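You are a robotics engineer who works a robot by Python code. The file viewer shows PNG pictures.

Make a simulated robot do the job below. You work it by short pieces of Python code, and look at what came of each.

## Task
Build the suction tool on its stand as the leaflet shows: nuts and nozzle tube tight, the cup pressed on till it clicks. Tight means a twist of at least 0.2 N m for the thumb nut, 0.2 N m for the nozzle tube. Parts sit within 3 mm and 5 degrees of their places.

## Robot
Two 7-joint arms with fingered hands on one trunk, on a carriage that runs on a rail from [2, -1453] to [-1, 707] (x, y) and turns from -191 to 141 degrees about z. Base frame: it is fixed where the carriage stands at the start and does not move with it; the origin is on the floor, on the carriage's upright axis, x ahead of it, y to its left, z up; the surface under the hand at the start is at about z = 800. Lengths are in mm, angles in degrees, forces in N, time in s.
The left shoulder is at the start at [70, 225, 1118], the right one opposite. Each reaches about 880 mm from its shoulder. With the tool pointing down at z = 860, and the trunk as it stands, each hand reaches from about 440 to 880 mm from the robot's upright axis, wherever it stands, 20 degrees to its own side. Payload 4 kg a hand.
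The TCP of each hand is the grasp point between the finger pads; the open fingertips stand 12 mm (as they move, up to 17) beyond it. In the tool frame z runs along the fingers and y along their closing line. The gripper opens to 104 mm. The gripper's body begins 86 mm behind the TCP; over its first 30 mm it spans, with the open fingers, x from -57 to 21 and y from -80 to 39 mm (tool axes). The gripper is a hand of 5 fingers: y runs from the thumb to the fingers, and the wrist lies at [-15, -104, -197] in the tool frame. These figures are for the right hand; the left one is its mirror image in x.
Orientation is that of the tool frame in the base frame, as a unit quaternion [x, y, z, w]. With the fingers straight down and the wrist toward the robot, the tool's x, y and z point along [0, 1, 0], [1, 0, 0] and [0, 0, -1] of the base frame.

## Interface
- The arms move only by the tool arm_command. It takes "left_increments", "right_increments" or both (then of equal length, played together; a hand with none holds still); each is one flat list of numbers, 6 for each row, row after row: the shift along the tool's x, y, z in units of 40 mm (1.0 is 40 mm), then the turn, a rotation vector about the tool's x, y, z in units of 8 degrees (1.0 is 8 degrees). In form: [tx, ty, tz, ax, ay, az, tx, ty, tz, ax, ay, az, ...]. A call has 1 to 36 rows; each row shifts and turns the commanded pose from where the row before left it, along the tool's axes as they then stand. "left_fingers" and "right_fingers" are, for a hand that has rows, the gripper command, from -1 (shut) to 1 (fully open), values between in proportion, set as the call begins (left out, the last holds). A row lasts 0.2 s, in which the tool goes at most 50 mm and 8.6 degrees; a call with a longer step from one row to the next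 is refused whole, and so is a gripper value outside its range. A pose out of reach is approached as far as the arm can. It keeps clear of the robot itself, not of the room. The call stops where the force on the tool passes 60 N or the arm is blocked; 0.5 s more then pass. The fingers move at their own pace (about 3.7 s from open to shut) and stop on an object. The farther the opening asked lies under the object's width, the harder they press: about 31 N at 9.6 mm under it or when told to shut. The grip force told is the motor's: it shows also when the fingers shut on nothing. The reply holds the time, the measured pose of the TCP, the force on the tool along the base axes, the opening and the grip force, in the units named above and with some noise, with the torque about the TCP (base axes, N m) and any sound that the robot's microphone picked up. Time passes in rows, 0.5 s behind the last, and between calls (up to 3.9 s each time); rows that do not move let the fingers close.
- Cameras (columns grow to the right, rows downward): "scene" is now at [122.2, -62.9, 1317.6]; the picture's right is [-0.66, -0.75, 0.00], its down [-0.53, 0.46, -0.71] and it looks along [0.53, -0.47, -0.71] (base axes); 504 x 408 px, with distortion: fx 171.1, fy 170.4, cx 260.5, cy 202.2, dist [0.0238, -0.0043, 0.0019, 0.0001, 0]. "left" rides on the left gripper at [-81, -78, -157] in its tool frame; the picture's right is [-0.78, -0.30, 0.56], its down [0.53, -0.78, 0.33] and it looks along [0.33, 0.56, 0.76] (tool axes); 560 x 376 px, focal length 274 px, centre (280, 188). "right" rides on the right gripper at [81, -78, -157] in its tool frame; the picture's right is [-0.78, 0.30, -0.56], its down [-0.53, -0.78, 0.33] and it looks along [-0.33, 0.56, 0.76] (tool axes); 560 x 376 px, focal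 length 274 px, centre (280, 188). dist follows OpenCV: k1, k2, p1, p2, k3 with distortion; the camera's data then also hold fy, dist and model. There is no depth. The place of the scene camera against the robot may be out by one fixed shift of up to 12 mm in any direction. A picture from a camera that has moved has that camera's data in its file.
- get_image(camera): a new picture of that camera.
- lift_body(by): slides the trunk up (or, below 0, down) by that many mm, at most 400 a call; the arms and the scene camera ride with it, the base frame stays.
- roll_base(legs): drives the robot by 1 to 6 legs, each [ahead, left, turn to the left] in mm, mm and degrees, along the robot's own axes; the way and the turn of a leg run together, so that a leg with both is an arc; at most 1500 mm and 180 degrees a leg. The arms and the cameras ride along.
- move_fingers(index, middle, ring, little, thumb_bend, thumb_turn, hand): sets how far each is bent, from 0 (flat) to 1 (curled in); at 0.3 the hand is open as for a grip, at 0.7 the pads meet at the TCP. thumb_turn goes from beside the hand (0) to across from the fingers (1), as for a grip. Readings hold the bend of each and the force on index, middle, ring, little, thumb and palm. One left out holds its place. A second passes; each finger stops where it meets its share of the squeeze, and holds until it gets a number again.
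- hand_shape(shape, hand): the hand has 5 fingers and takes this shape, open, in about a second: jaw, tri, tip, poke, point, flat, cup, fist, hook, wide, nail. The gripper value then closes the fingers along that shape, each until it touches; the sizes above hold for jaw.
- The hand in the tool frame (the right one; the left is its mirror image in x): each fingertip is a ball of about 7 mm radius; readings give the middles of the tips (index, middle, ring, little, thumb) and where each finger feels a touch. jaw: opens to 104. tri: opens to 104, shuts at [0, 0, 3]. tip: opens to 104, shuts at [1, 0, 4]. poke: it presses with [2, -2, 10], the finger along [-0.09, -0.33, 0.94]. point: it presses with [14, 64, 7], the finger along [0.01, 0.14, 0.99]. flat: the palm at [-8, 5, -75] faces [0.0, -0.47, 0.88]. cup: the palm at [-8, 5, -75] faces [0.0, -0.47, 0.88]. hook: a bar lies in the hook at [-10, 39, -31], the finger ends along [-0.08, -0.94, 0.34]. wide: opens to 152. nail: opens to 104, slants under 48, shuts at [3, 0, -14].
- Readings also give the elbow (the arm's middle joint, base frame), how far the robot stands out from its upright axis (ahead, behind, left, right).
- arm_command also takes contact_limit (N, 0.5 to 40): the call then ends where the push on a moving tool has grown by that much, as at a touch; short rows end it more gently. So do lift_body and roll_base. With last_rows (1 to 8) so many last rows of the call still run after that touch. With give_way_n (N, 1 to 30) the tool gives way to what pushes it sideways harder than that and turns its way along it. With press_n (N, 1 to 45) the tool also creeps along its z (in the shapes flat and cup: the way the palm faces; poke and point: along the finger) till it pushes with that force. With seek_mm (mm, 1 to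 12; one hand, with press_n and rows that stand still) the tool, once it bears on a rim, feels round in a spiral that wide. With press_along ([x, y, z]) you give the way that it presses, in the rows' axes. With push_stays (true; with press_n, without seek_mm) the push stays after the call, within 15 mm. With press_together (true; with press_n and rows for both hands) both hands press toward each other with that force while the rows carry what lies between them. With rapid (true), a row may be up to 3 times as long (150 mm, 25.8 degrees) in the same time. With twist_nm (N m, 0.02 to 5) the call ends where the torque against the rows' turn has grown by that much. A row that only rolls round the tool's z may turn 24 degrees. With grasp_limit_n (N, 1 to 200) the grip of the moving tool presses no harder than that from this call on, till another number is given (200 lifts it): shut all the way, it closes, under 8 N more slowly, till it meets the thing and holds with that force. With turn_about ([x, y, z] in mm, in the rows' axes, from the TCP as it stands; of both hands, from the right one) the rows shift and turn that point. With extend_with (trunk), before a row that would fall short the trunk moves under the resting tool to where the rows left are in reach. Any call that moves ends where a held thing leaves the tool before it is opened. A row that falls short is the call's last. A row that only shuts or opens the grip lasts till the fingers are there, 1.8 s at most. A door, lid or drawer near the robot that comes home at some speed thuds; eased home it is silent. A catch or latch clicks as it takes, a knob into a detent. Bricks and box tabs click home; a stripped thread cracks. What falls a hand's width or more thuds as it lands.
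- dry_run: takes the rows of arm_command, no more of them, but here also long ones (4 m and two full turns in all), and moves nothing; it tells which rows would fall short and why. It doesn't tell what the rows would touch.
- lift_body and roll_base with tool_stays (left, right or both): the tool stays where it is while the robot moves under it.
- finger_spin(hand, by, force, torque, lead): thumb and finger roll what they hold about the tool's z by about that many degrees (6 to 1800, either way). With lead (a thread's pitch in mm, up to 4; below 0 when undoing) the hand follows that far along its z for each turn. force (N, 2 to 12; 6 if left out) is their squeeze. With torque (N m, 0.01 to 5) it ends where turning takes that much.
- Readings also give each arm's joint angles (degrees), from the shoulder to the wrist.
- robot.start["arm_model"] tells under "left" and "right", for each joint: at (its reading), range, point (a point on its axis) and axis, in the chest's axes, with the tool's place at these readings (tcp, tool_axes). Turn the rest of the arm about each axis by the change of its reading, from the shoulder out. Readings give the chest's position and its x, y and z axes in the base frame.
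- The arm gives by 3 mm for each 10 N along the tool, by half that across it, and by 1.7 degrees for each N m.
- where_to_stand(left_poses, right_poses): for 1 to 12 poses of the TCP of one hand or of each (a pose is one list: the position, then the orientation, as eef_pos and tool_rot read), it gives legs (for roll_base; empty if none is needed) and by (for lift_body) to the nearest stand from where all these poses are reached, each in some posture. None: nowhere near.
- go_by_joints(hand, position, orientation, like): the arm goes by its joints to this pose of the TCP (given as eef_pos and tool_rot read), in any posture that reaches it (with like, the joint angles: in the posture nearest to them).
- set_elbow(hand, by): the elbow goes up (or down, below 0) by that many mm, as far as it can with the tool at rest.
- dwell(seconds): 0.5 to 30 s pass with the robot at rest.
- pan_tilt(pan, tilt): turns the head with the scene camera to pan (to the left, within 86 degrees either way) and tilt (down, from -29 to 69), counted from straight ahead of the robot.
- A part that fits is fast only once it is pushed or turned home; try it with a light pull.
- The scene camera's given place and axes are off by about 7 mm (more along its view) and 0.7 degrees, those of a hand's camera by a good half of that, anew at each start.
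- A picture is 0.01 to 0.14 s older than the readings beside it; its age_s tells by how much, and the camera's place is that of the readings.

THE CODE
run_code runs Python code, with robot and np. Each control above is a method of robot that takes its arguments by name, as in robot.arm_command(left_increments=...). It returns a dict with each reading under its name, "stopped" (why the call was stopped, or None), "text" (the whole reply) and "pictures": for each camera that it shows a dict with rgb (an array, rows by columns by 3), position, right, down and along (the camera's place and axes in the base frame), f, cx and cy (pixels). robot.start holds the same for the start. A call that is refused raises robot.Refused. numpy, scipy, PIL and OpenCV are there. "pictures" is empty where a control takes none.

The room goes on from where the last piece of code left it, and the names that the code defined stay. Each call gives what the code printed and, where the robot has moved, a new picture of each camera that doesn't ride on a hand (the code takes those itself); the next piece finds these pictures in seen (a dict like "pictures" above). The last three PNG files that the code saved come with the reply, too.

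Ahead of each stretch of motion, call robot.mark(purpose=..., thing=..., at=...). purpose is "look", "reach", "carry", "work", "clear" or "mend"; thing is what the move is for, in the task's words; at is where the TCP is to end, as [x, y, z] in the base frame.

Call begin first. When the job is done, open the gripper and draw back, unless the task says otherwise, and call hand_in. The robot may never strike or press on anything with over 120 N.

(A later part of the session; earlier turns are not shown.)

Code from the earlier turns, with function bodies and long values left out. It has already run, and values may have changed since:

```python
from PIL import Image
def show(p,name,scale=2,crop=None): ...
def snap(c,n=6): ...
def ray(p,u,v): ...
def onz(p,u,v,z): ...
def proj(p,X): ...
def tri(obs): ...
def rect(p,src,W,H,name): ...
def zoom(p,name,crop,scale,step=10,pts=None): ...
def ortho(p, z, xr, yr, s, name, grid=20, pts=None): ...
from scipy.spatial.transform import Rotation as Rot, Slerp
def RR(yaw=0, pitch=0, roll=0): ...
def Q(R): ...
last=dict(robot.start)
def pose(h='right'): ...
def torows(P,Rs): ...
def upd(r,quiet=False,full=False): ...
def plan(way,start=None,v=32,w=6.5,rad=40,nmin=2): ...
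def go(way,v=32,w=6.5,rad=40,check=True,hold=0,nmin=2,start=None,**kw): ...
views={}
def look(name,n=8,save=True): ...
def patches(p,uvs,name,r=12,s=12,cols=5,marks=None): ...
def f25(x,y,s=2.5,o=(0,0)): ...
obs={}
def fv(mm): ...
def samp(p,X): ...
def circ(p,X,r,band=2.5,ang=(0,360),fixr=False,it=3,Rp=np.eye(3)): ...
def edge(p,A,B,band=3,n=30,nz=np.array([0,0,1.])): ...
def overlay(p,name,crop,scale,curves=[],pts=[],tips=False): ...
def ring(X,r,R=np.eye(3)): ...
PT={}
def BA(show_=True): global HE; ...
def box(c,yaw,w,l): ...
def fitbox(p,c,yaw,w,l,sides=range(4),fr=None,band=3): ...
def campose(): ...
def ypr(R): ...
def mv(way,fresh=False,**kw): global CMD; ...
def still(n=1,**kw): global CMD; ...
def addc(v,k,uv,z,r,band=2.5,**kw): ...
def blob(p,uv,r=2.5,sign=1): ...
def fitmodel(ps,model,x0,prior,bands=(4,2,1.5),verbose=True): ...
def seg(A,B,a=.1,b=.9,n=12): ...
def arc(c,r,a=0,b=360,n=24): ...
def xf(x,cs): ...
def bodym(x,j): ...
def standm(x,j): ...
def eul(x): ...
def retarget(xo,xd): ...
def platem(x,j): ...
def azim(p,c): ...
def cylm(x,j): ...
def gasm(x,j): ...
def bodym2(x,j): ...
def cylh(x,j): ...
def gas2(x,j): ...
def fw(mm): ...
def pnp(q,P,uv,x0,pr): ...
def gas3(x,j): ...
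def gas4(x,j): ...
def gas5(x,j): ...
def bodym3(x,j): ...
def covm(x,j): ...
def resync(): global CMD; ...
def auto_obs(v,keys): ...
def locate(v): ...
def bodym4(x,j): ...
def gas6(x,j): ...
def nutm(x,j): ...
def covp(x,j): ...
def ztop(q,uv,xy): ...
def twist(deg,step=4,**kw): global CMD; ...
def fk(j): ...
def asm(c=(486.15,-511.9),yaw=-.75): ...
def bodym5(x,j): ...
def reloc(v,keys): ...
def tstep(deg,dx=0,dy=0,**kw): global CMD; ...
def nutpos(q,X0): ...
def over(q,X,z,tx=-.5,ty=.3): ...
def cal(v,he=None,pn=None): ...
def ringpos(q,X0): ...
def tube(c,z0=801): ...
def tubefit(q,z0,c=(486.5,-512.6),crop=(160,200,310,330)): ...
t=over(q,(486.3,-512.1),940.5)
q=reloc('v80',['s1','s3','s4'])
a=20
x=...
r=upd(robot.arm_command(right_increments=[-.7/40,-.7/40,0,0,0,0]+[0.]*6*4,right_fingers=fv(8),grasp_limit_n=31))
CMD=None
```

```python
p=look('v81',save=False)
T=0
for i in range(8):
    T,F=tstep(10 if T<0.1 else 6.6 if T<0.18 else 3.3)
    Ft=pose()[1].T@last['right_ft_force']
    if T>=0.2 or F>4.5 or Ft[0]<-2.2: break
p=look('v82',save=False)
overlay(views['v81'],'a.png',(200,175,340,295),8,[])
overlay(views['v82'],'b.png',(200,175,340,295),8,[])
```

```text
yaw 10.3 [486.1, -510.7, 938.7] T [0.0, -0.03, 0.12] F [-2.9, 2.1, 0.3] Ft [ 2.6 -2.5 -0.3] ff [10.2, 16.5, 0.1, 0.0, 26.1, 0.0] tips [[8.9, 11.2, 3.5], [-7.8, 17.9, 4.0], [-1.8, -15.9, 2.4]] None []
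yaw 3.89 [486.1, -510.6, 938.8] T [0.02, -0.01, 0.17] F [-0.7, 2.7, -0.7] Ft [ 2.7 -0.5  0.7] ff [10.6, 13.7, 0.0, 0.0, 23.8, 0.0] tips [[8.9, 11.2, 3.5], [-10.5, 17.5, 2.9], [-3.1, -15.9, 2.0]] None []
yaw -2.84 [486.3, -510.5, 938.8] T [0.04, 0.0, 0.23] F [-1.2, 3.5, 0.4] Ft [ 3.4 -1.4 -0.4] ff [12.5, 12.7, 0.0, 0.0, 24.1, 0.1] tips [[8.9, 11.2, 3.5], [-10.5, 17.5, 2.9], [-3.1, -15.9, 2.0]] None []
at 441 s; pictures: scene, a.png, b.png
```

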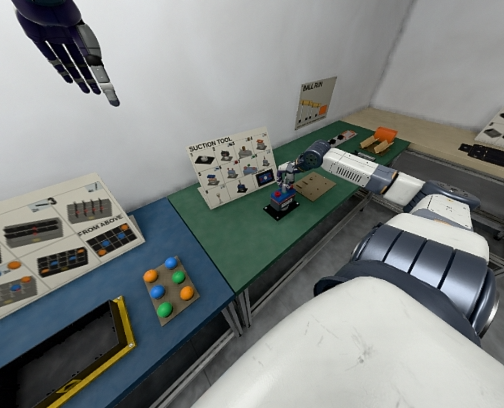

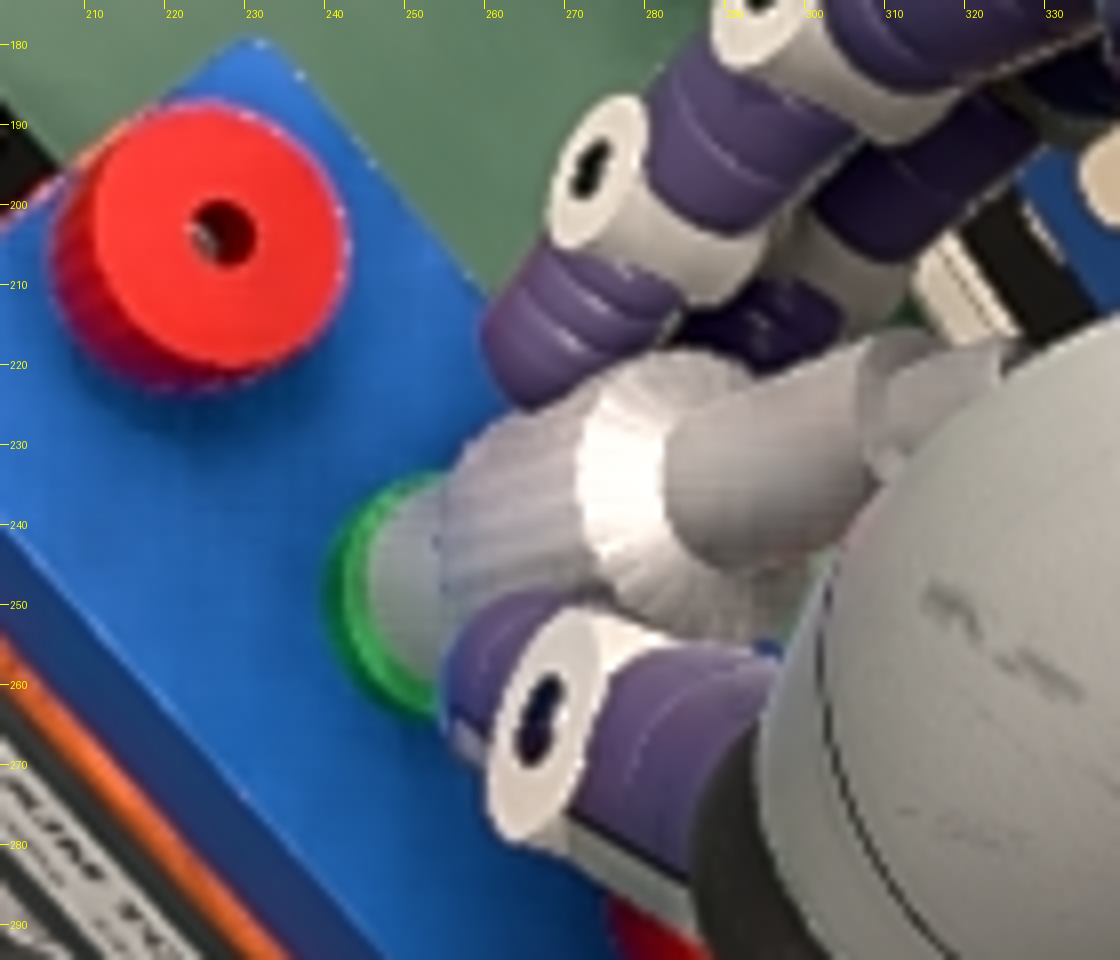

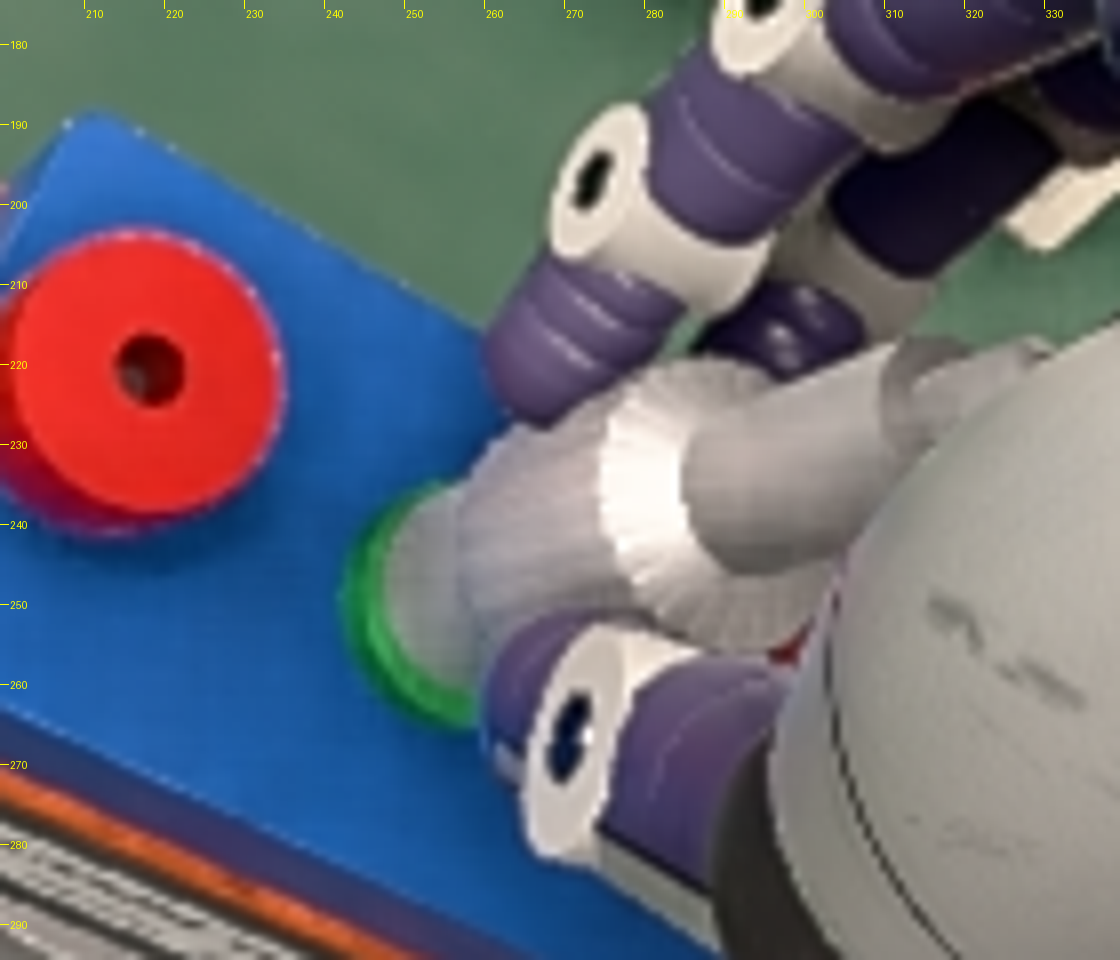

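```python
Ts=[0.23]
for i in range(4):
    T,F=tstep(3.3);Ts.append(T)
    Ft=pose()[1].T@last['right_ft_force']
    if np.mean(Ts[-2:])>=0.27 or T>=0.3 or F>5.5 or Ft[0]<-1.5: break
p=look('v83',save=False)
overlay(views['v83'],'b.png',(200,175,340,295),8,[])
```

```text
yaw -5.84 [486.3, -510.6, 938.9] T [0.04, -0.01, 0.29] F [-0.4, 2.8, 0.8] Ft [ 2.7 -0.7 -0.8] ff [14.6, 12.3, 0.0, 0.1, 23.3, 0.1] tips [[8.2, 11.9, 3.3], [-11.3, 16.7, 3.4], [-3.3, -15.0, 2.0]] None []
yaw -9.08 [486.3, -510.9, 939.0] T [0.07, -0.05, 0.33] F [-0.5, 3.1, 0.4] Ft [ 3.  -1.  -0.4] ff [14.8, 13.2, 0.0, 0.1, 23.4, 0.0] tips [[8.2, 11.9, 3.3], [-11.3, 16.7, 3.4], [-3.3, -15.0, 2.0]] None []
at 442 s; pictures: scene, b.png
```

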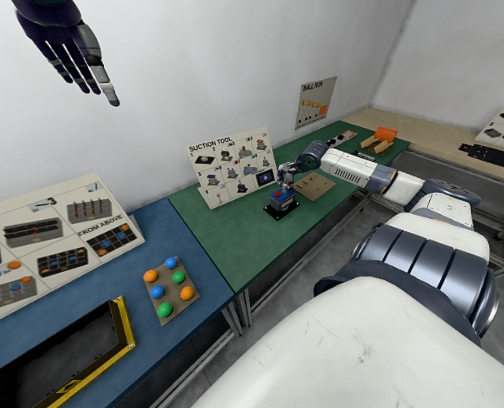

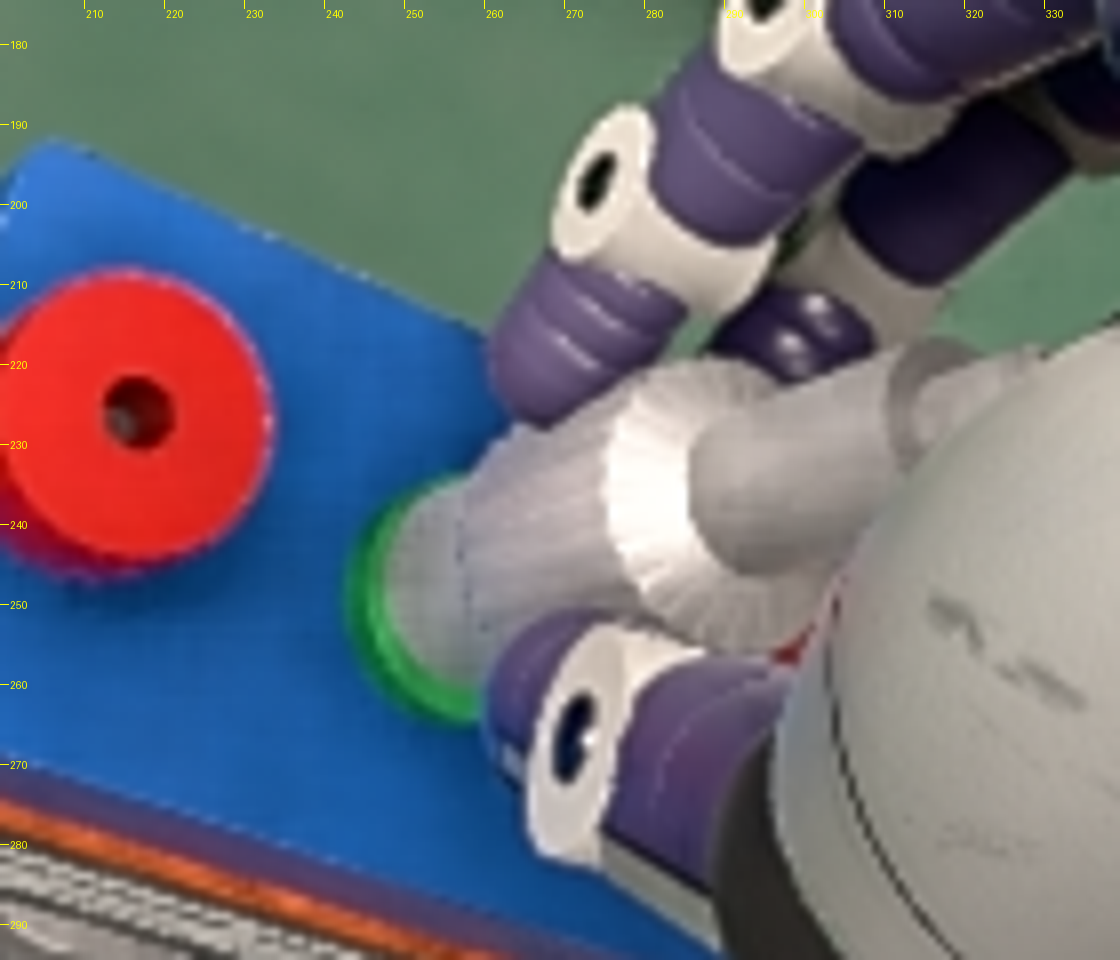

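```python
robot.mark(purpose='clear',thing='nozzle tube',at=[486.3,-511,1020])
r=still(1,right_fingers=fv(46))
Q=lambda R:[float(v) for v in Rot.from_matrix(R).as_quat()]
for yc in (-60,-45,-30,-15,0):
    for yp in (0,):
        w=robot.where_to_stand(right_poses=[[649,-869,822]+Q(RR(yc)),[649,-869,900]+Q(RR(yc)),[486,-512,1030]+Q(RR(yp)),[486,-512,1000]+Q(RR(yp))])
        print(yc,yp,w['text'].replace('\n',' | ')[:300])
for v in views:
    try:
        qq=cal(v);uv=proj(qq,PT['cup'])[0];d=PT['cup']-qq['position']
        if 10<uv[0]<550 and 10<uv[1]<366 and d@qq['along']>0 and np.linalg.norm(d)<520: print(v,uv.round(),np.linalg.norm(d).round(),np.degrees(np.arcsin(-d[2]/np.linalg.norm(d))).round())
    except Exception as e: pass
```

```text
time_s: 443.3 | eef_pos: [485.1, -511.3, 939.5] | ft_force: [0.6, -0.3, 0.7] | mean force: [-0.13, 0.86, -0.34] | wrist_torque: [0.0, 0.02, 0.02] | opening: 47.4 | grip_force: 0.1 | bend: [0.52, 0.52, 0.96, 0.97, 0.5, 1.0] | finger forces: [0.1, 0.0, 0.0, 0.0, 0.0, 0.1] | fingertips: [[9.6, 30.5, 3.9], [-8.9, 30.8, 4.4], [-25.1, -6.2, -56.4], [-36.6, -8.8, -62.1], [-0.1, -30.7, 2.1]] | joint angles: [-17.1, 73.6, 15.6, 106.3, 59.6, -57.9, 25.1] | right joints allow a turn about the tool's z of: [150.0, -180.0] | yaw,pitch,roll [-9.82  0.07  0.09] | stopped None
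-60 0 legs: [[0.6, -448.6, 0.0]] | by: -100.0
-45 0 legs: [[0.6, -448.6, 0.0]] | by: -100.0
-30 0 legs: [[0.6, -448.6, 0.0]] | by: -100.0
-15 0 legs: [[0.6, -448.6, 0.0]] | by: -100.0
0 0 legs: [[0.6, -448.6, 0.0]] | by: -100.0
v10 [416. 221.] 402.0 28.0
v11 [445. 214.] 386.0 23.0
v40 [417. 114.] 518.0 20.0
v41 [440. 102.] 505.0 16.0
v42 [439. 102.] 505.0 16.0
v45 [434. 272.] 519.0 28.0
v46 [445. 338.] 512.0 28.0
v47 [437. 286.] 517.0 28.0
v49 [370. 128.] 520.0 28.0
v50 [337.  96.] 513.0 29.0
v51 [338.  95.] 513.0 29.0
v52 [338. 102.] 512.0 29.0
v53 [335. 110.] 518.0 31.0
v62 [290.  58.] 335.0 32.0
v63 [303.  49.] 323.0 29.0
v64 [313.  37.] 315.0 26.0
v65 [317.  26.] 309.0 24.0
v66 [296.  50.] 325.0 30.0
at 443 s; pictures: scene
```

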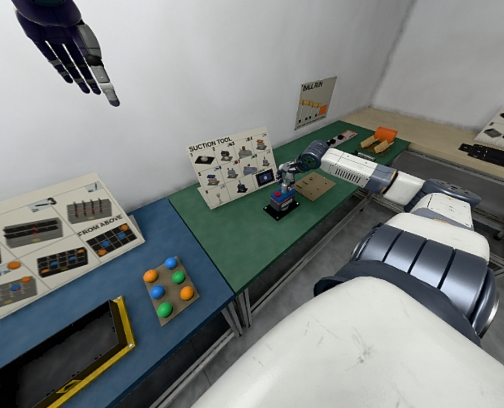

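```python
ims=[]
for v in ['v62','v63','v64','v65','v66','v41']:
    qq=cal(v);uv=proj(qq,PT['cup']-[0,0,14])[0];up=proj(qq,PT['cup'])[0]-uv
    ang=np.degrees(np.arctan2(up[0],-up[1]))
    import cv2
    M=cv2.getRotationMatrix2D((float(uv[0]),float(uv[1])),ang,12);M[:,2]+=np.array([225,225])-uv
    ims.append(cv2.warpAffine(qq['rgb'],M,(450,450),flags=cv2.INTER_CUBIC))
Image.fromarray(np.vstack([np.hstack(ims[:3]),np.hstack(ims[3:])])).save('a.png')
overlay(views['v80'],'b.png',(200,5,290,65),14,[])
print(last['left_eef_pos'],last.get('left_elbow'),[ (k,last[k]) for k in last if 'chest' in k or 'trunk' in k or 'robot x' in k or 'stands' in k])
```

```text
[619.7, -81.2, 1324.6] [354.8, 184.5, 1399.6] [('trunk travel left (down, up)', [-717.0, 223.0]), ('robot x, y, heading', [-2.3, 2.1, 0.1]), ('stands out', [695.0, 228.0, 927.0, 1673.0]), ('chest position', [0.4, 0.1, 1221.4]), ('chest axes', [[1.0, 0.0, 0.0], [0.0, 1.0, 0.0001], [0.0, -0.0001, 1.0]])]
at 443 s; pictures: a.png, b.png
```

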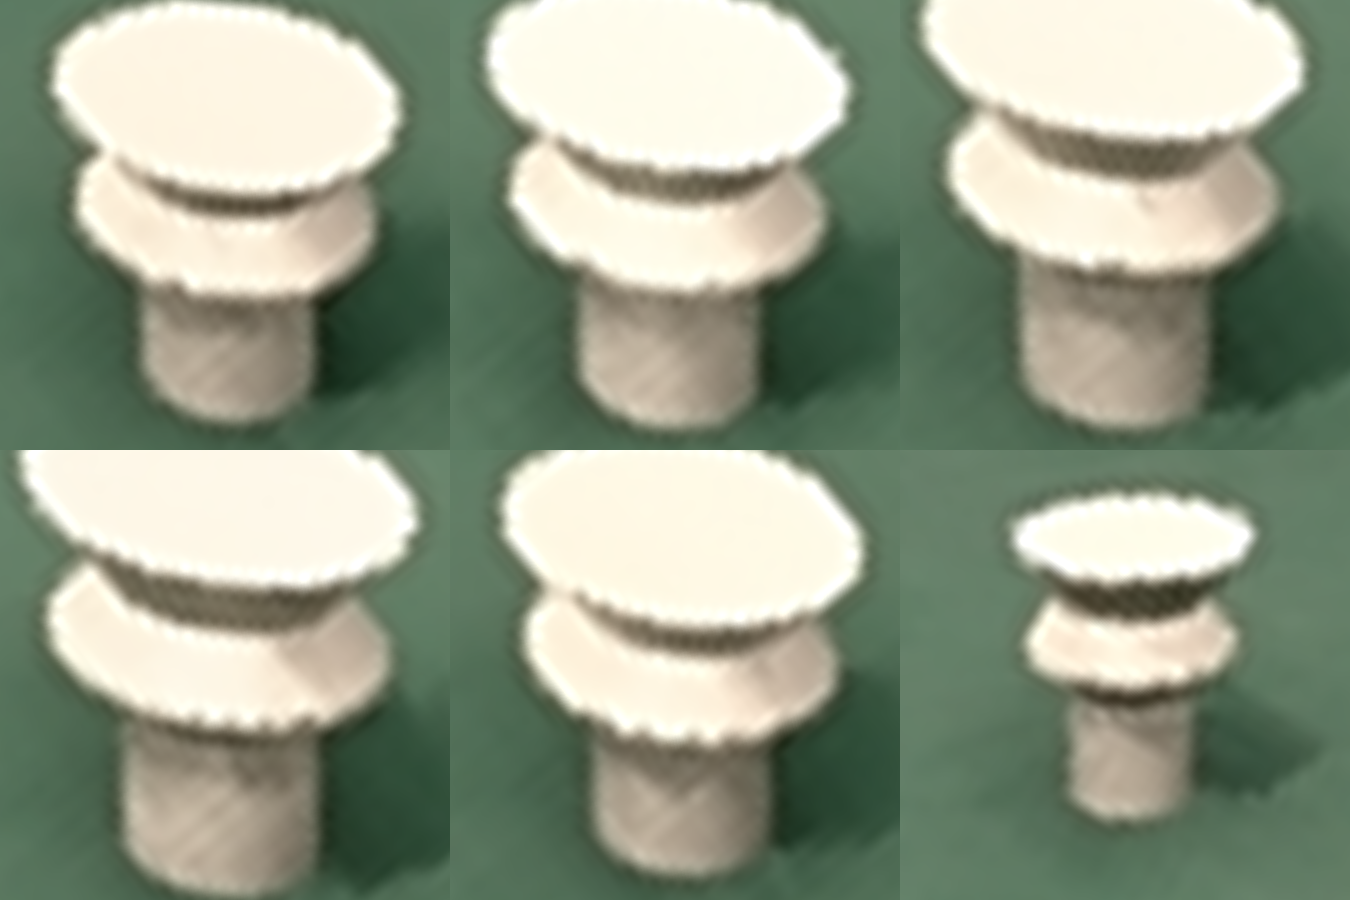

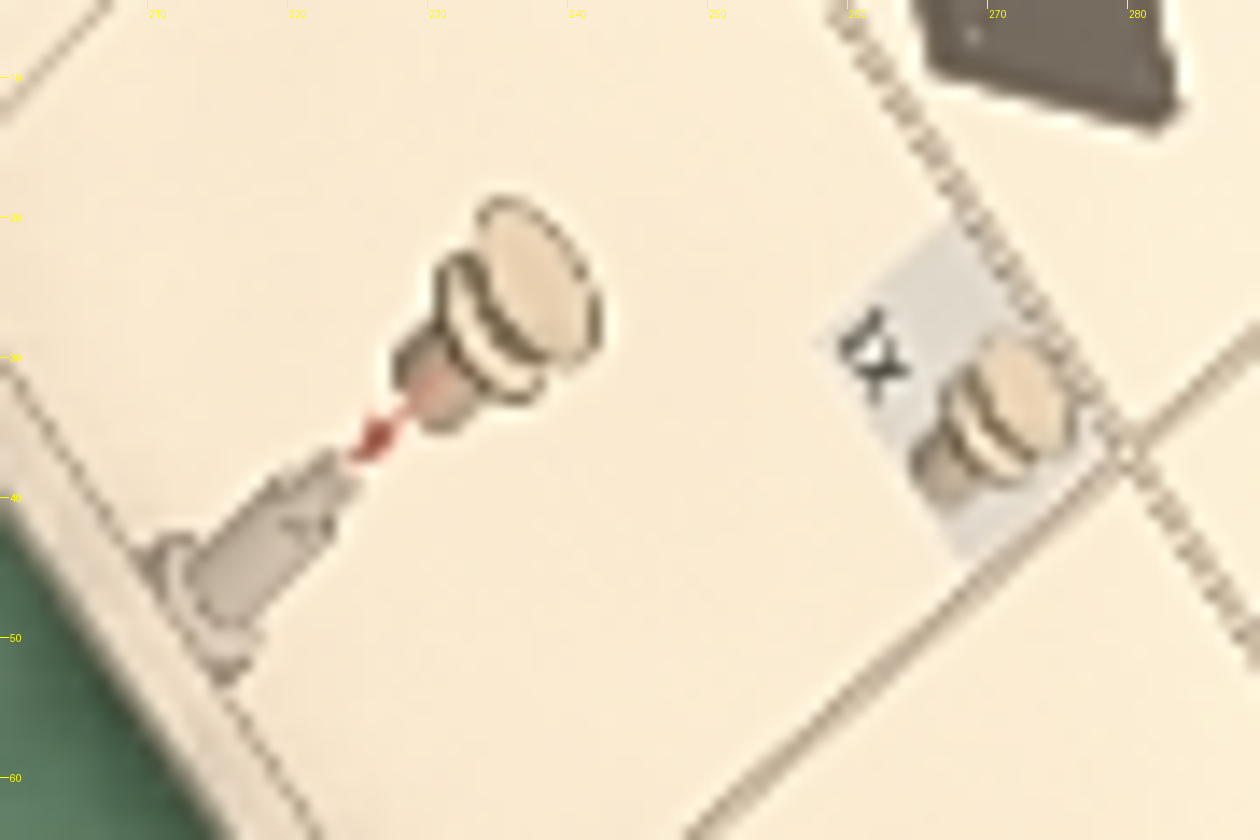

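```python
resync()
for D in (250,300,350,400):
    for yc in (-45,-30,-15):
        way=[([486,-511,1020],RR(-10)),([640,-860+D,900],RR(yc)),([649,-869+D,824],RR(yc))]
        rows=plan(way,CMD,40,8,10,1)
        d=robot.dry_run(right_increments=rows)
        print(D,yc,len(rows)//6,d['text'].replace('\n',' | ')[:260])
    for yp in (0,20):
        way=[([486,-511,1040],RR(-10)),([486,-512+D,1040],RR(yp)),([486,-512+D,995],RR(yp))]
        d=robot.dry_run(right_increments=plan(way,CMD,40,8,10,1));print('  place',D,yp,d['text'].replace('\n',' | ')[:260])
```

```text
250 -45 12 every row is in reach | right fingertips at the last pose, as now bent (base frame): [[677.0, -632.0, 819.0], [664.0, -645.0, 819.0], [628.0, -631.0, 879.0], [617.0, -637.0, 885.0], [628.0, -595.0, 821.0]]
250 -30 12 every row is in reach | right fingertips at the last pose, as now bent (base frame): [[680.0, -625.0, 819.0], [671.0, -640.0, 819.0], [632.0, -636.0, 879.0], [623.0, -645.0, 885.0], [623.0, -602.0, 821.0]]
250 -15 12 every row is in reach | right fingertips at the last pose, as now bent (base frame): [[681.0, -617.0, 819.0], [676.0, -634.0, 819.0], [637.0, -640.0, 879.0], [631.0, -651.0, 885.0], [620.0, -609.0, 821.0]]
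  place 250 0 every row is in reach | right fingertips at the last pose, as now bent (base frame): [[517.0, -252.0, 991.0], [517.0, -270.0, 991.0], [481.0, -286.0, 1051.0], [478.0, -298.0, 1057.0], [456.0, -261.0, 993.0]]
  place 250 20 every row is in reach | right fingertips at the last pose, as now bent (base frame): [[512.0, -242.0, 991.0], [518.0, -259.0, 991.0], [490.0, -287.0, 1051.0], [491.0, -299.0, 1057.0], [458.0, -271.0, 993.0]]
300 -45 11 every row is in reach | right fingertips at the last pose, as now bent (base frame): [[677.0, -582.0, 819.0], [665.0, -595.0, 819.0], [628.0, -581.0, 879.0], [617.0, -587.0, 885.0], [628.0, -545.0, 821.0]]
300 -30 11 every row is in reach | right fingertips at the last pose, as now bent (base frame): [[680.0, -575.0, 819.0], [671.0, -590.0, 819.0], [632.0, -586.0, 879.0], [623.0, -595.0, 885.0], [623.0, -552.0, 821.0]]
300 -15 11 every row is in reach | right fingertips at the last pose, as now bent (base frame): [[681.0, -566.0, 819.0], [676.0, -584.0, 819.0], [637.0, -590.0, 879.0], [631.0, -601.0, 885.0], [620.0, -559.0, 821.0]]
  place 300 0 every row is in reach | right fingertips at the last pose, as now bent (base frame): [[517.0, -202.0, 991.0], [517.0, -220.0, 991.0], [481.0, -236.0, 1051.0], [478.0, -248.0, 1057.0], [456.0, -211.0, 993.0]]
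  place 300 20 every row is in reach | right fingertips at the last pose, as now bent (base frame): [[512.0, -192.0, 991.0], [518.0, -209.0, 991.0], [490.0, -236.0, 1051.0], [491.0, -249.0, 1057.0], [458.0, -221.0, 993.0]]
350 -45 11 every row is in reach | right fingertips at the last pose, as now bent (base frame): [[677.0, -532.0, 819.0], [665.0, -545.0, 819.0], [628.0, -531.0, 879.0], [617.0, -537.0, 885.0], [628.0, -496.0, 822.0]]
350 -30 11 every row is in reach | right fingertips at the last pose, as now bent (base frame): [[680.0, -525.0, 819.0], [671.0, -540.0, 819.0], [632.0, -536.0, 879.0], [623.0, -545.0, 885.0], [623.0, -502.0, 822.0]]
350 -15 11 every row is in reach | right fingertips at the last pose, as now bent (base frame): [[681.0, -517.0, 819.0], [676.0, -534.0, 819.0], [637.0, -540.0, 879.0], [631.0, -551.0, 885.0], [620.0, -509.0, 822.0]]
  place 350 0 every row is in reach | right fingertips at the last pose, as now bent (base frame): [[517.0, -152.0, 991.0], [517.0, -170.0, 991.0], [481.0, -186.0, 1051.0], [478.0, -198.0, 1057.0], [456.0, -161.0, 993.0]]
  place 350 20 every row is in reach | right fingertips at the last pose, as now bent (base frame): [[512.0, -142.0, 991.0], [518.0, -159.0, 991.0], [490.0, -186.0, 1051.0], [491.0, -199.0, 1057.0], [458.0, -171.0, 993.0]]
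400 -45 11 every row is in reach | right fingertips at the last pose, as now bent (base frame): [[677.0, -482.0, 820.0], [665.0, -495.0, 820.0], [628.0, -481.0, 880.0], [617.0, -487.0, 886.0], [628.0, -445.0, 822.0]]
400 -30 11 every row is in reach | right fingertips at the last pose, as now bent (base frame): [[680.0, -475.0, 820.0], [671.0, -490.0, 820.0], [632.0, -486.0, 880.0], [623.0, -495.0, 886.0], [623.0, -452.0, 822.0]]
400 -15 11 every row is in reach | right fingertips at the last pose, as now bent (base frame): [[681.0, -466.0, 820.0], [676.0, -484.0, 820.0], [637.0, -490.0, 880.0], [631.0, -501.0, 886.0], [620.0, -459.0, 822.0]]
  place 400 0 every row is in reach | right fingertips at the last pose, as now bent (base frame): [[517.0, -102.0, 991.0], [517.0, -120.0, 991.0], [481.0, -136.0, 1051.0], [478.0, -148.0, 1057.0], [456.0, -111.0, 993.0]]
  place 400 20 every row is in reach | right fingertips at the last pose, as now bent (base frame): [[512.0, -92.0, 991.0], [518.0, -109.0, 991.0], [490.0, -137.0, 1051.0], [491.0, -149.0, 1057.0], [458.0, -122.0, 993.0]]
at 443 s; pictures: scene
```

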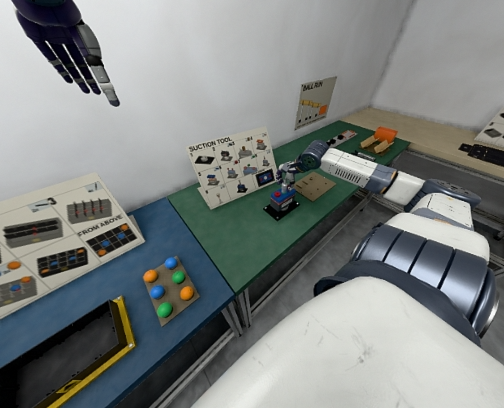

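```python
r=mv([([485.5,-511.3,1025],RR(-12))],v=20)
p=look('v84',save=False)
robot.mark(purpose='reach',thing='cup',at=[649,-869,826])
r=upd(robot.roll_base(legs=[[0,-300,0]]));CMD=None
print(r['robot x, y, heading'],r['chest position'],r['left_eef_pos'])
p=look('v85')
q=reloc('v84',['s1','s3','s4','l1','l2','l3']);print(q['tcp'])
n1=nutpos(q,(487,-471));n2=nutpos(q,(486,-553))
x=tubefit(q,908.5,c=(486.5,-512.1),crop=(140,200,290,320))
```

```text
time_s: 445.0 | eef_pos: [486.3, -511.5, 1025.4] | ft_force: [1.1, -0.2, 0.5] | wrist_torque: [0.02, -0.01, -0.02] | opening: 47.4 | grip_force: 0.1 | bend: [0.52, 0.52, 0.95, 0.96, 0.5, 1.0] | finger forces: [0.0, 0.1, 0.0, 0.0, 0.1, 0.0] | fingertips: [[9.6, 30.5, 3.9], [-8.9, 30.8, 4.4], [-24.4, -7.6, -56.7], [-36.6, -8.8, -62.1], [-0.1, -30.7, 2.1]] | joint angles: [-14.8, 77.5, 24.8, 108.6, 65.7, -69.1, 26.5] | right joints allow a turn about the tool's z of: [180.0, -180.0] | yaw,pitch,roll [-11.77   0.06   0.25] | stopped None
   rows 7 err [ 0.8 -0.2  0.4]
time_s: 447.2 | eef_pos: [486.1, -812.4, 1026.3] | ft_force: [1.0, -0.3, -0.6] | wrist_torque: [-0.05, 0.0, 0.02] | opening: 47.4 | grip_force: 0.2 | bend: [0.52, 0.52, 0.95, 0.96, 0.5, 1.0] | finger forces: [0.0, 0.0, 0.0, 0.1, 0.0, 0.0] | fingertips: [[9.6, 30.5, 3.9], [-8.9, 30.8, 4.4], [-24.4, -7.6, -56.7], [-36.6, -8.8, -62.1], [-0.1, -30.7, 2.1]] | joint angles: [-14.8, 77.5, 24.7, 108.6, 65.7, -69.0, 26.4] | yaw,pitch,roll [-11.61   0.14   0.18] | stopped None
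[1.1, -304.4, 0.0] [0.4, -300.7, 1223.4] [620.6, -380.7, 1325.3]
locate [ 0.85  0.3   0.67  0.02 -0.16  0.08] 0.33
locate [ 0.85  0.31  0.68  0.02 -0.16  0.08] 0.33
[ 485.55642724 -512.14046834 1025.10956836]
nut [ 487.  -471.3  917.7] tool [ 39.7  -7.2 107.6]
nut [ 485.5 -552.9  917.7] tool [-40.4   8.1 107.2]
fit [ 486.25 -512.05  909.58] sd [0.21 0.3  0.84] med 0.175 n 71
tool [-0.1  0.5 57.5]
at 447 s; pictures: scene, v.png, a.png
```

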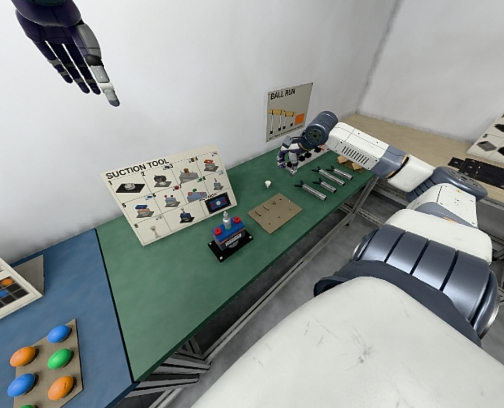

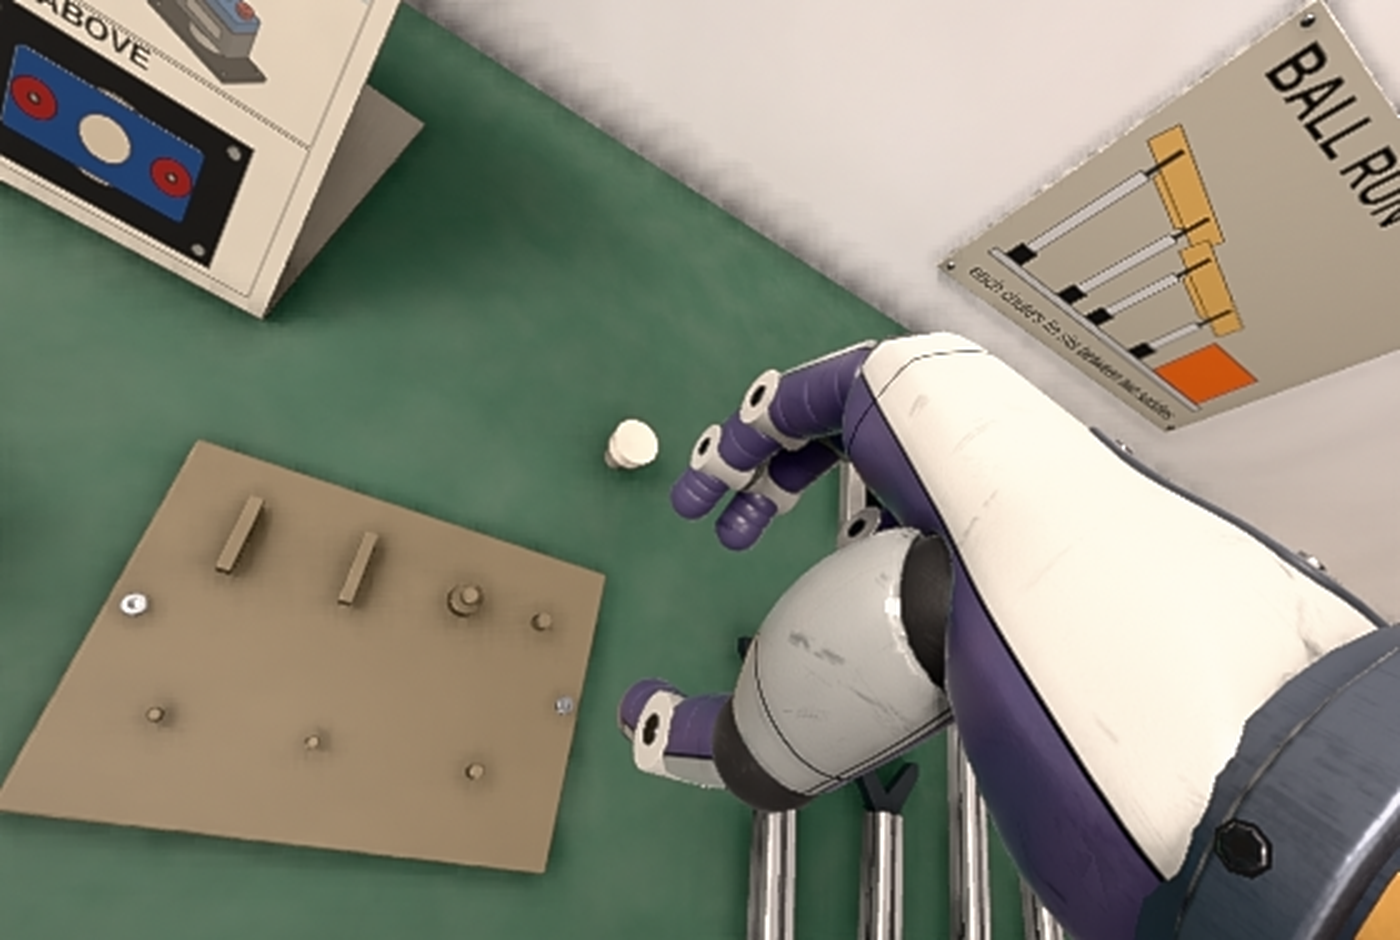

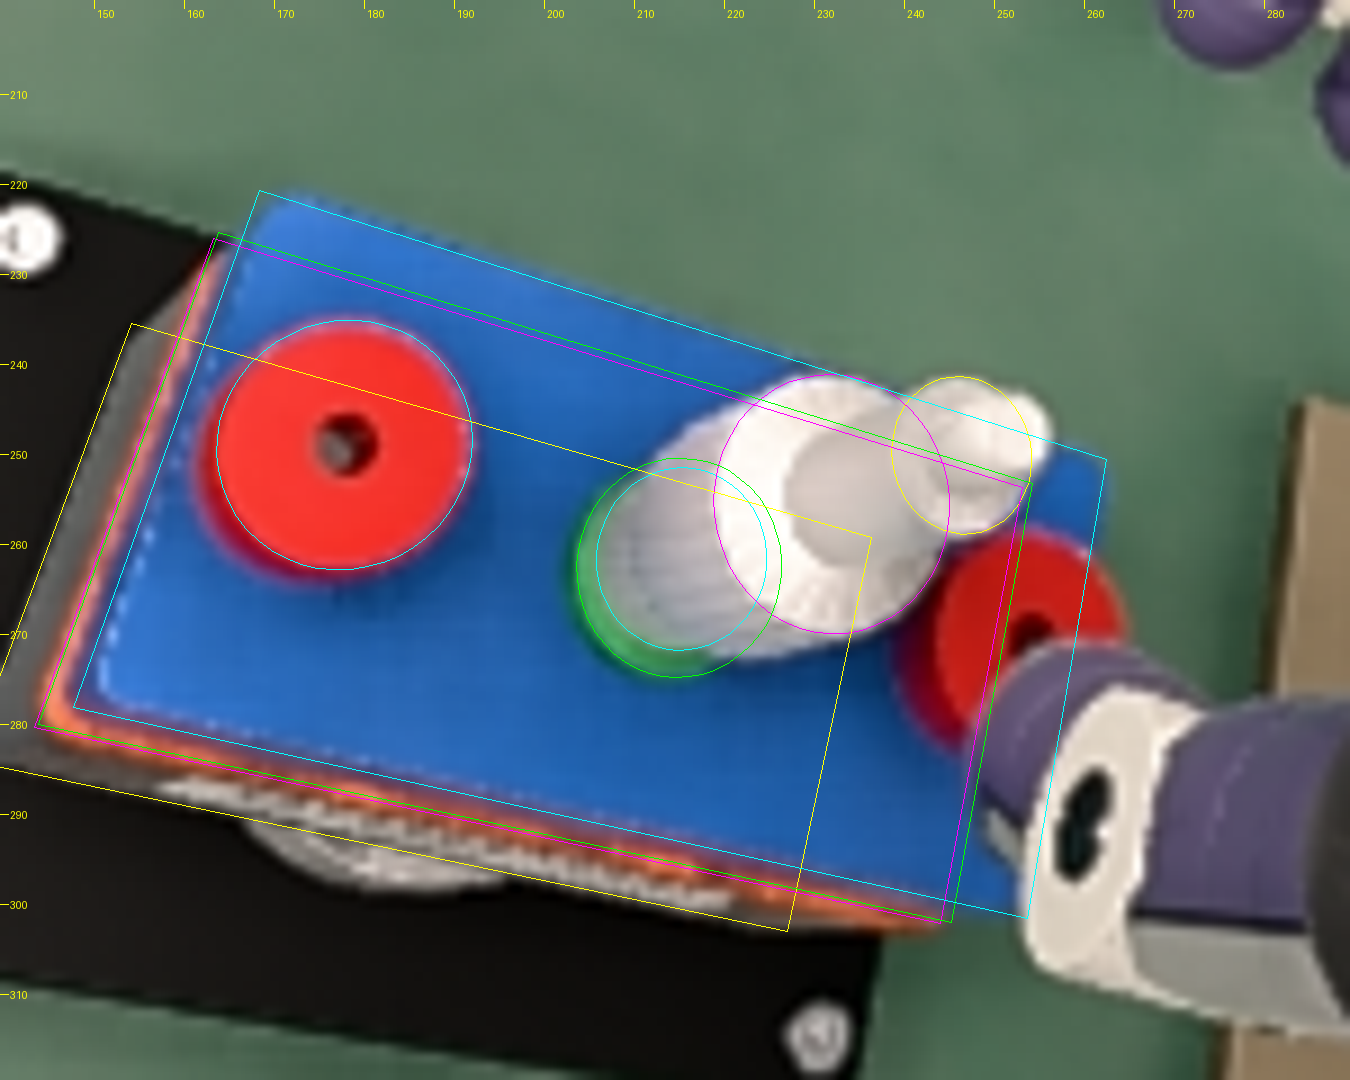

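```python
q=reloc('v85',['l4','l5','l6','bd1','bd2']);print(q['tcp'],pose()[0])
for k,uv in obs['v85'].items(): print(k,np.round(uv,1),np.round(proj(q,PT[k])[0]-uv,2))
vs=['v85','v78','v62','v63','v66']
qs=[cal(v) for v in vs]
def az(q,c): d=q['position']-np.array([c[0],c[1],0]);return np.degrees(np.arctan2(d[1],d[0]))
def cupm(x,j):
    a=az(qs[j],x)
    return [arc([x[0],x[1],x[2]],x[3],a+70,a+290),arc([x[0],x[1],x[4]],x[5],a-85,a+85),arc([x[0],x[1],x[6]],x[7],a-75,a+75)]
xc=fitmodel(qs,cupm,[648.9,-869.1,831,15.3,820,13.5,801,8],[3,3,3,1,3,1,2,1],bands=(2,1.5,1))
overlay(q,'a.png',(230,160,275,195),24,cupm(xc,0))
overlay(qs[3],'b.png',(275,30,325,80),20,cupm(xc,3))
```

```text
locate [-0.67 -0.17  0.8  -0.01  0.01  0.22] 0.54
locate [-0.67 -0.16  0.81 -0.01  0.01  0.22] 0.54
[ 486.1951605  -811.78725552 1026.88050592] [ 486.1 -812.4 1026.3]
l4 [93.3 60.9] [-0.07 -0.  ]
l5 [78.8 99.6] [-0.08 -0.05]
l6 [68.1 70.7] [-0.15 -0.15]
bd1 [ 53.  240.9] [0.25 0.03]
bd2 [225.  281.5] [0.24 0.54]
fit [ 649.12 -869.15  831.2    15.41  818.69   13.5   800.6     7.46] sd [0.19 0.18 0.23 0.16 0.27 0.23 0.31 0.3 ] med 0.24 n 361
at 447 s; pictures: a.png, b.png
```

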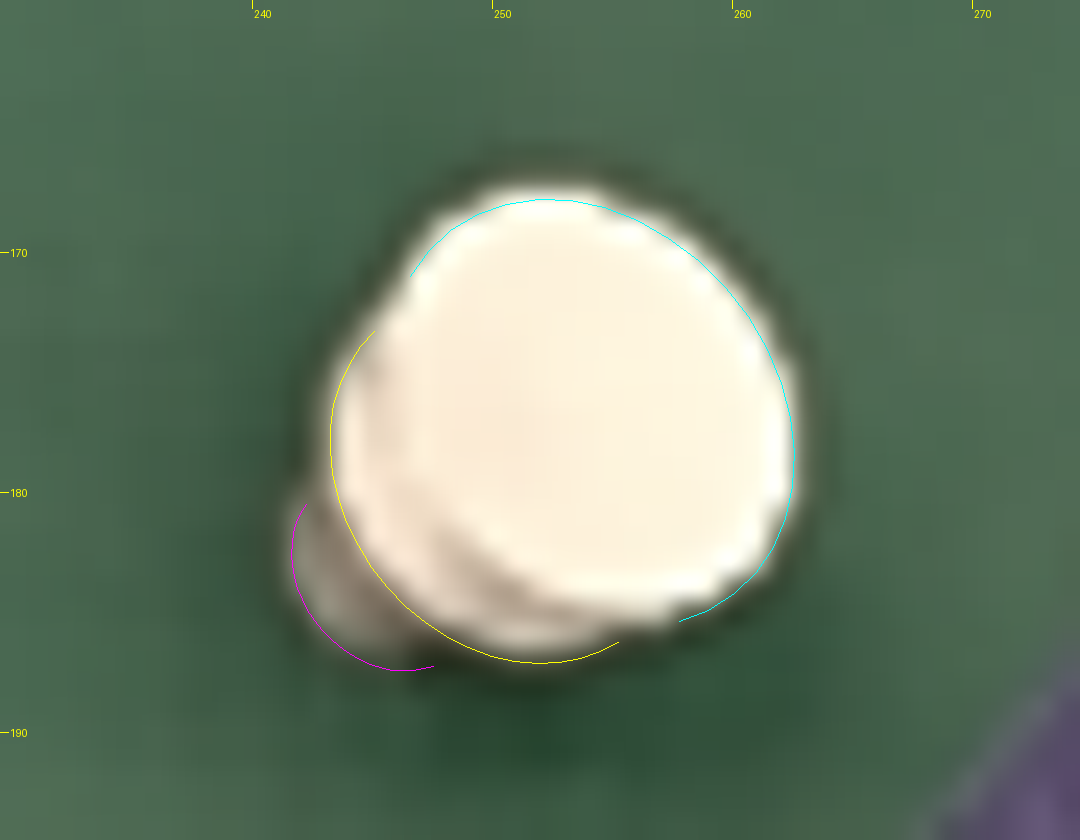

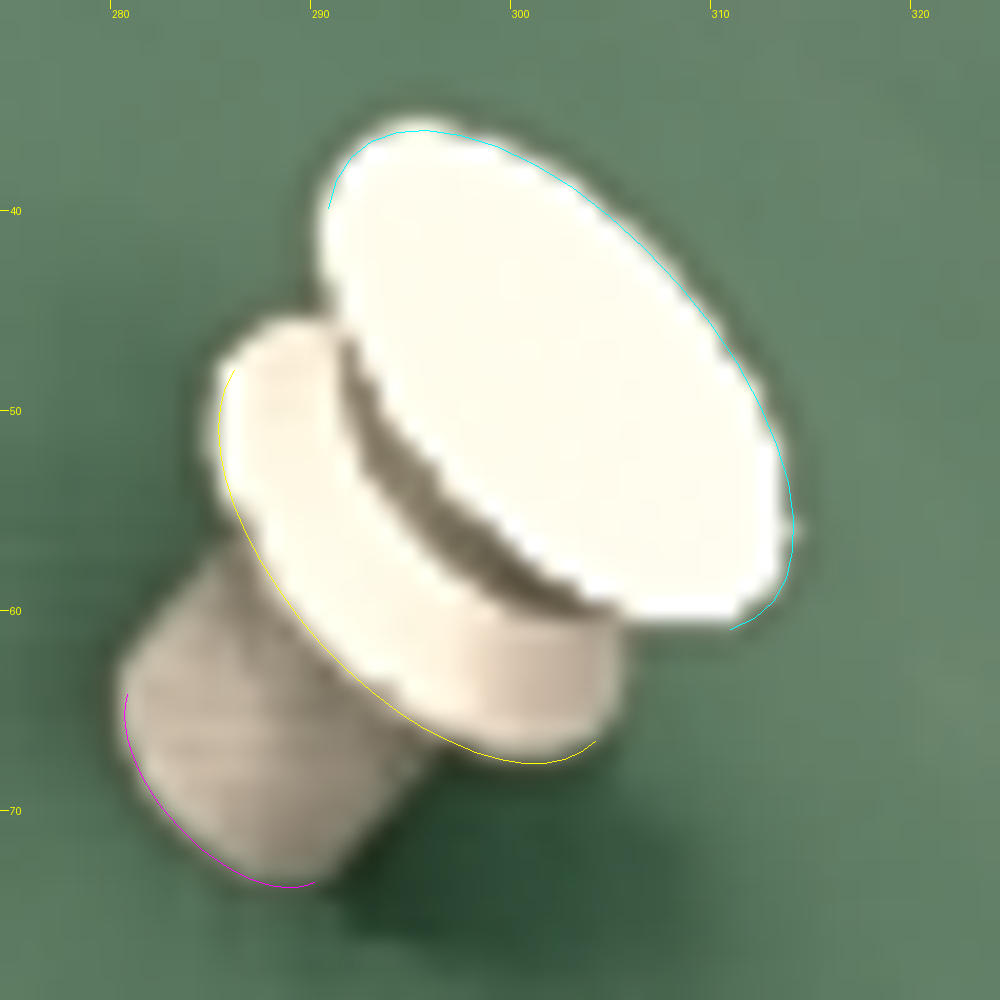

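```python
resync()
r=mv([([645,-867,905],RR(-15)),([649.2,-868.6,850],RR(-15))],v=30,rad=40,right_fingers=fv(44))
p=look('v86')
q=cal('v86');print(q['tcp'])
print({k:proj(q,PT[k])[0].round() for k in ['l4','l5','l6','bd1','bd2','peg']})
```

```text
time_s: 450.3 | eef_pos: [648.7, -870.3, 848.8] | ft_force: [-0.5, 0.4, 0.3] | wrist_torque: [0.01, 0.0, 0.01] | opening: 45.1 | grip_force: 0.1 | bend: [0.54, 0.53, 0.95, 0.96, 0.51, 1.0] | finger forces: [0.0, 0.1, 0.0, 0.1, 0.0, 0.0] | fingertips: [[9.2, 27.4, 3.8], [-8.7, 29.2, 4.1], [-24.4, -7.6, -56.7], [-36.6, -8.8, -62.1], [-0.1, -29.7, 2.4]] | joint angles: [39.8, 47.8, -21.8, 54.9, 48.8, -54.1, 2.6] | right joints allow a turn about the tool's z of: [90.0, -40.0] | yaw,pitch,roll [-14.7   -0.13   0.39] | stopped None
   rows 11 err [-0.5 -1.7 -1.2]
[ 648.22181703 -869.55666825  849.26853621]
{'l4': array([-421.,  -93.]), 'l5': array([-349.,   80.]), 'l6': array([-502.,  -42.]), 'bd1': array([-811.,  877.]), 'bd2': array([206., 556.]), 'peg': array([ 90., 755.])}
at 450 s; pictures: scene, v.png
```

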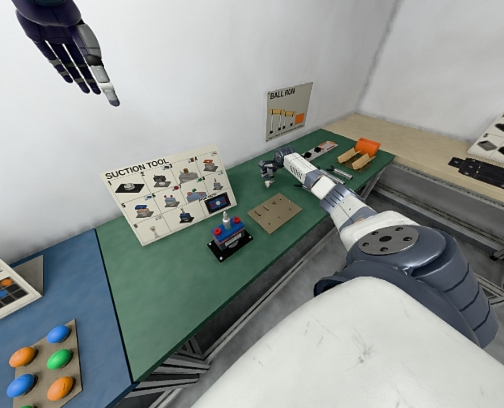

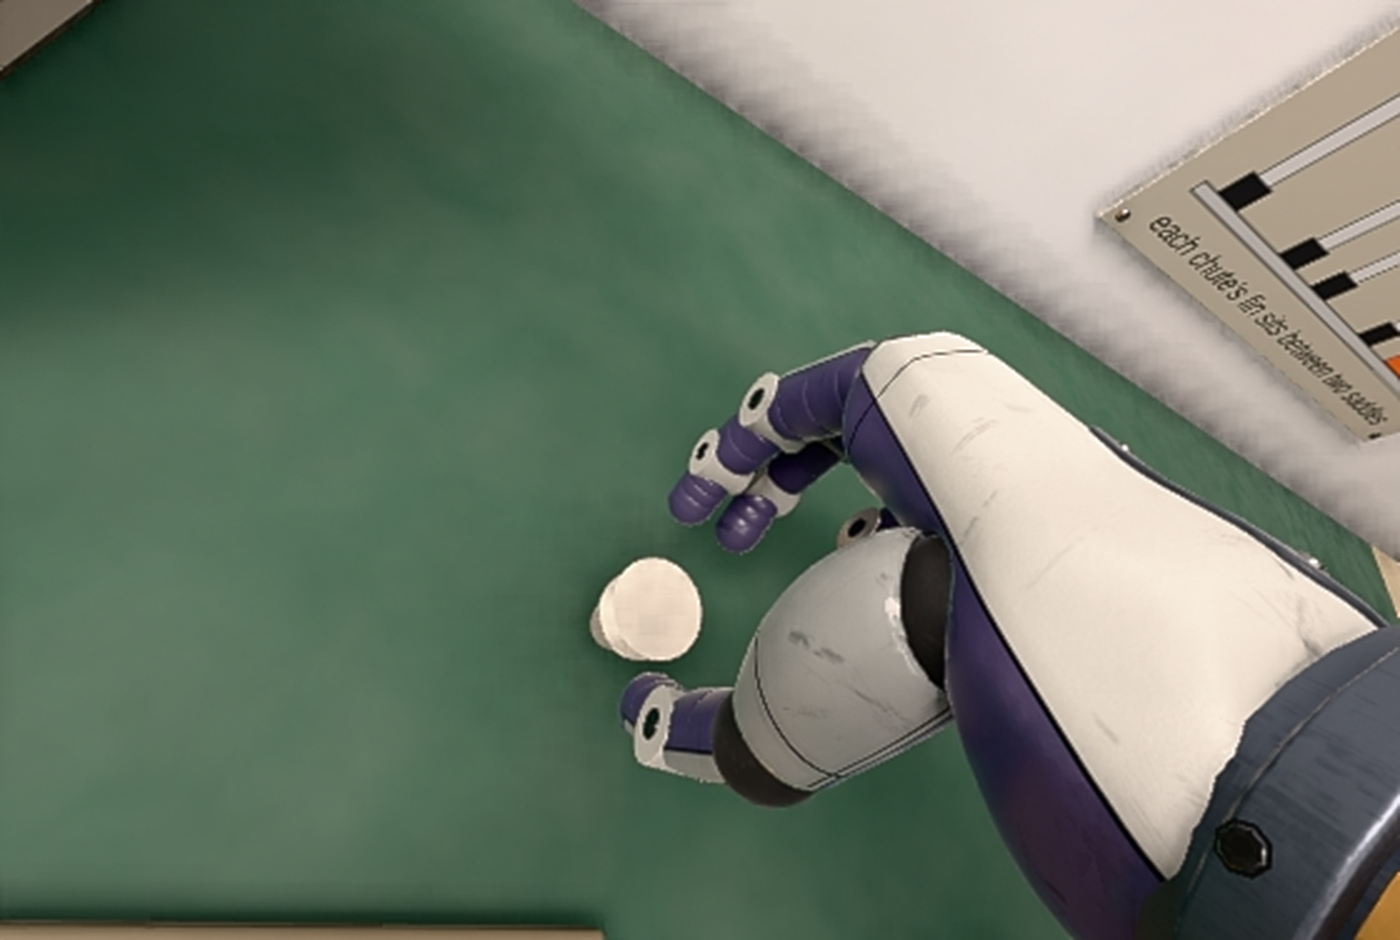

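```python
def cupfit(q,c,pr=(3,3,1.5),crop=(225,205,305,280),name='a.png'):
    a=az(q,c)
    m=lambda x,j:[arc(x[:3],15.3,a+60,a+300),arc(x[:3]-[0,0,12.4],13.5,a-50,a+50),arc(x[:3]-[0,0,30.4],7.7,a-60,a+60)]
    x=fitmodel([q],m,c,pr,bands=(3,2,1.2));print('cup top in tool',(q['R'].T@(x-q['tcp'])).round(1))
    overlay(q,name,crop,14,[ring(x,15.3),ring(x-[0,0,12.4],13.5),ring(x-[0,0,30.4],7.7)],tips=True);return x
x=cupfit(q,[649.1,-869.1,831.2])
```

```text
fit [ 649.24 -868.46  831.07] sd [0.2  0.32 0.65] med 0.145 n 75
cup top in tool [ 1.2  0.7 18.2]
at 450 s; pictures: a.png
```

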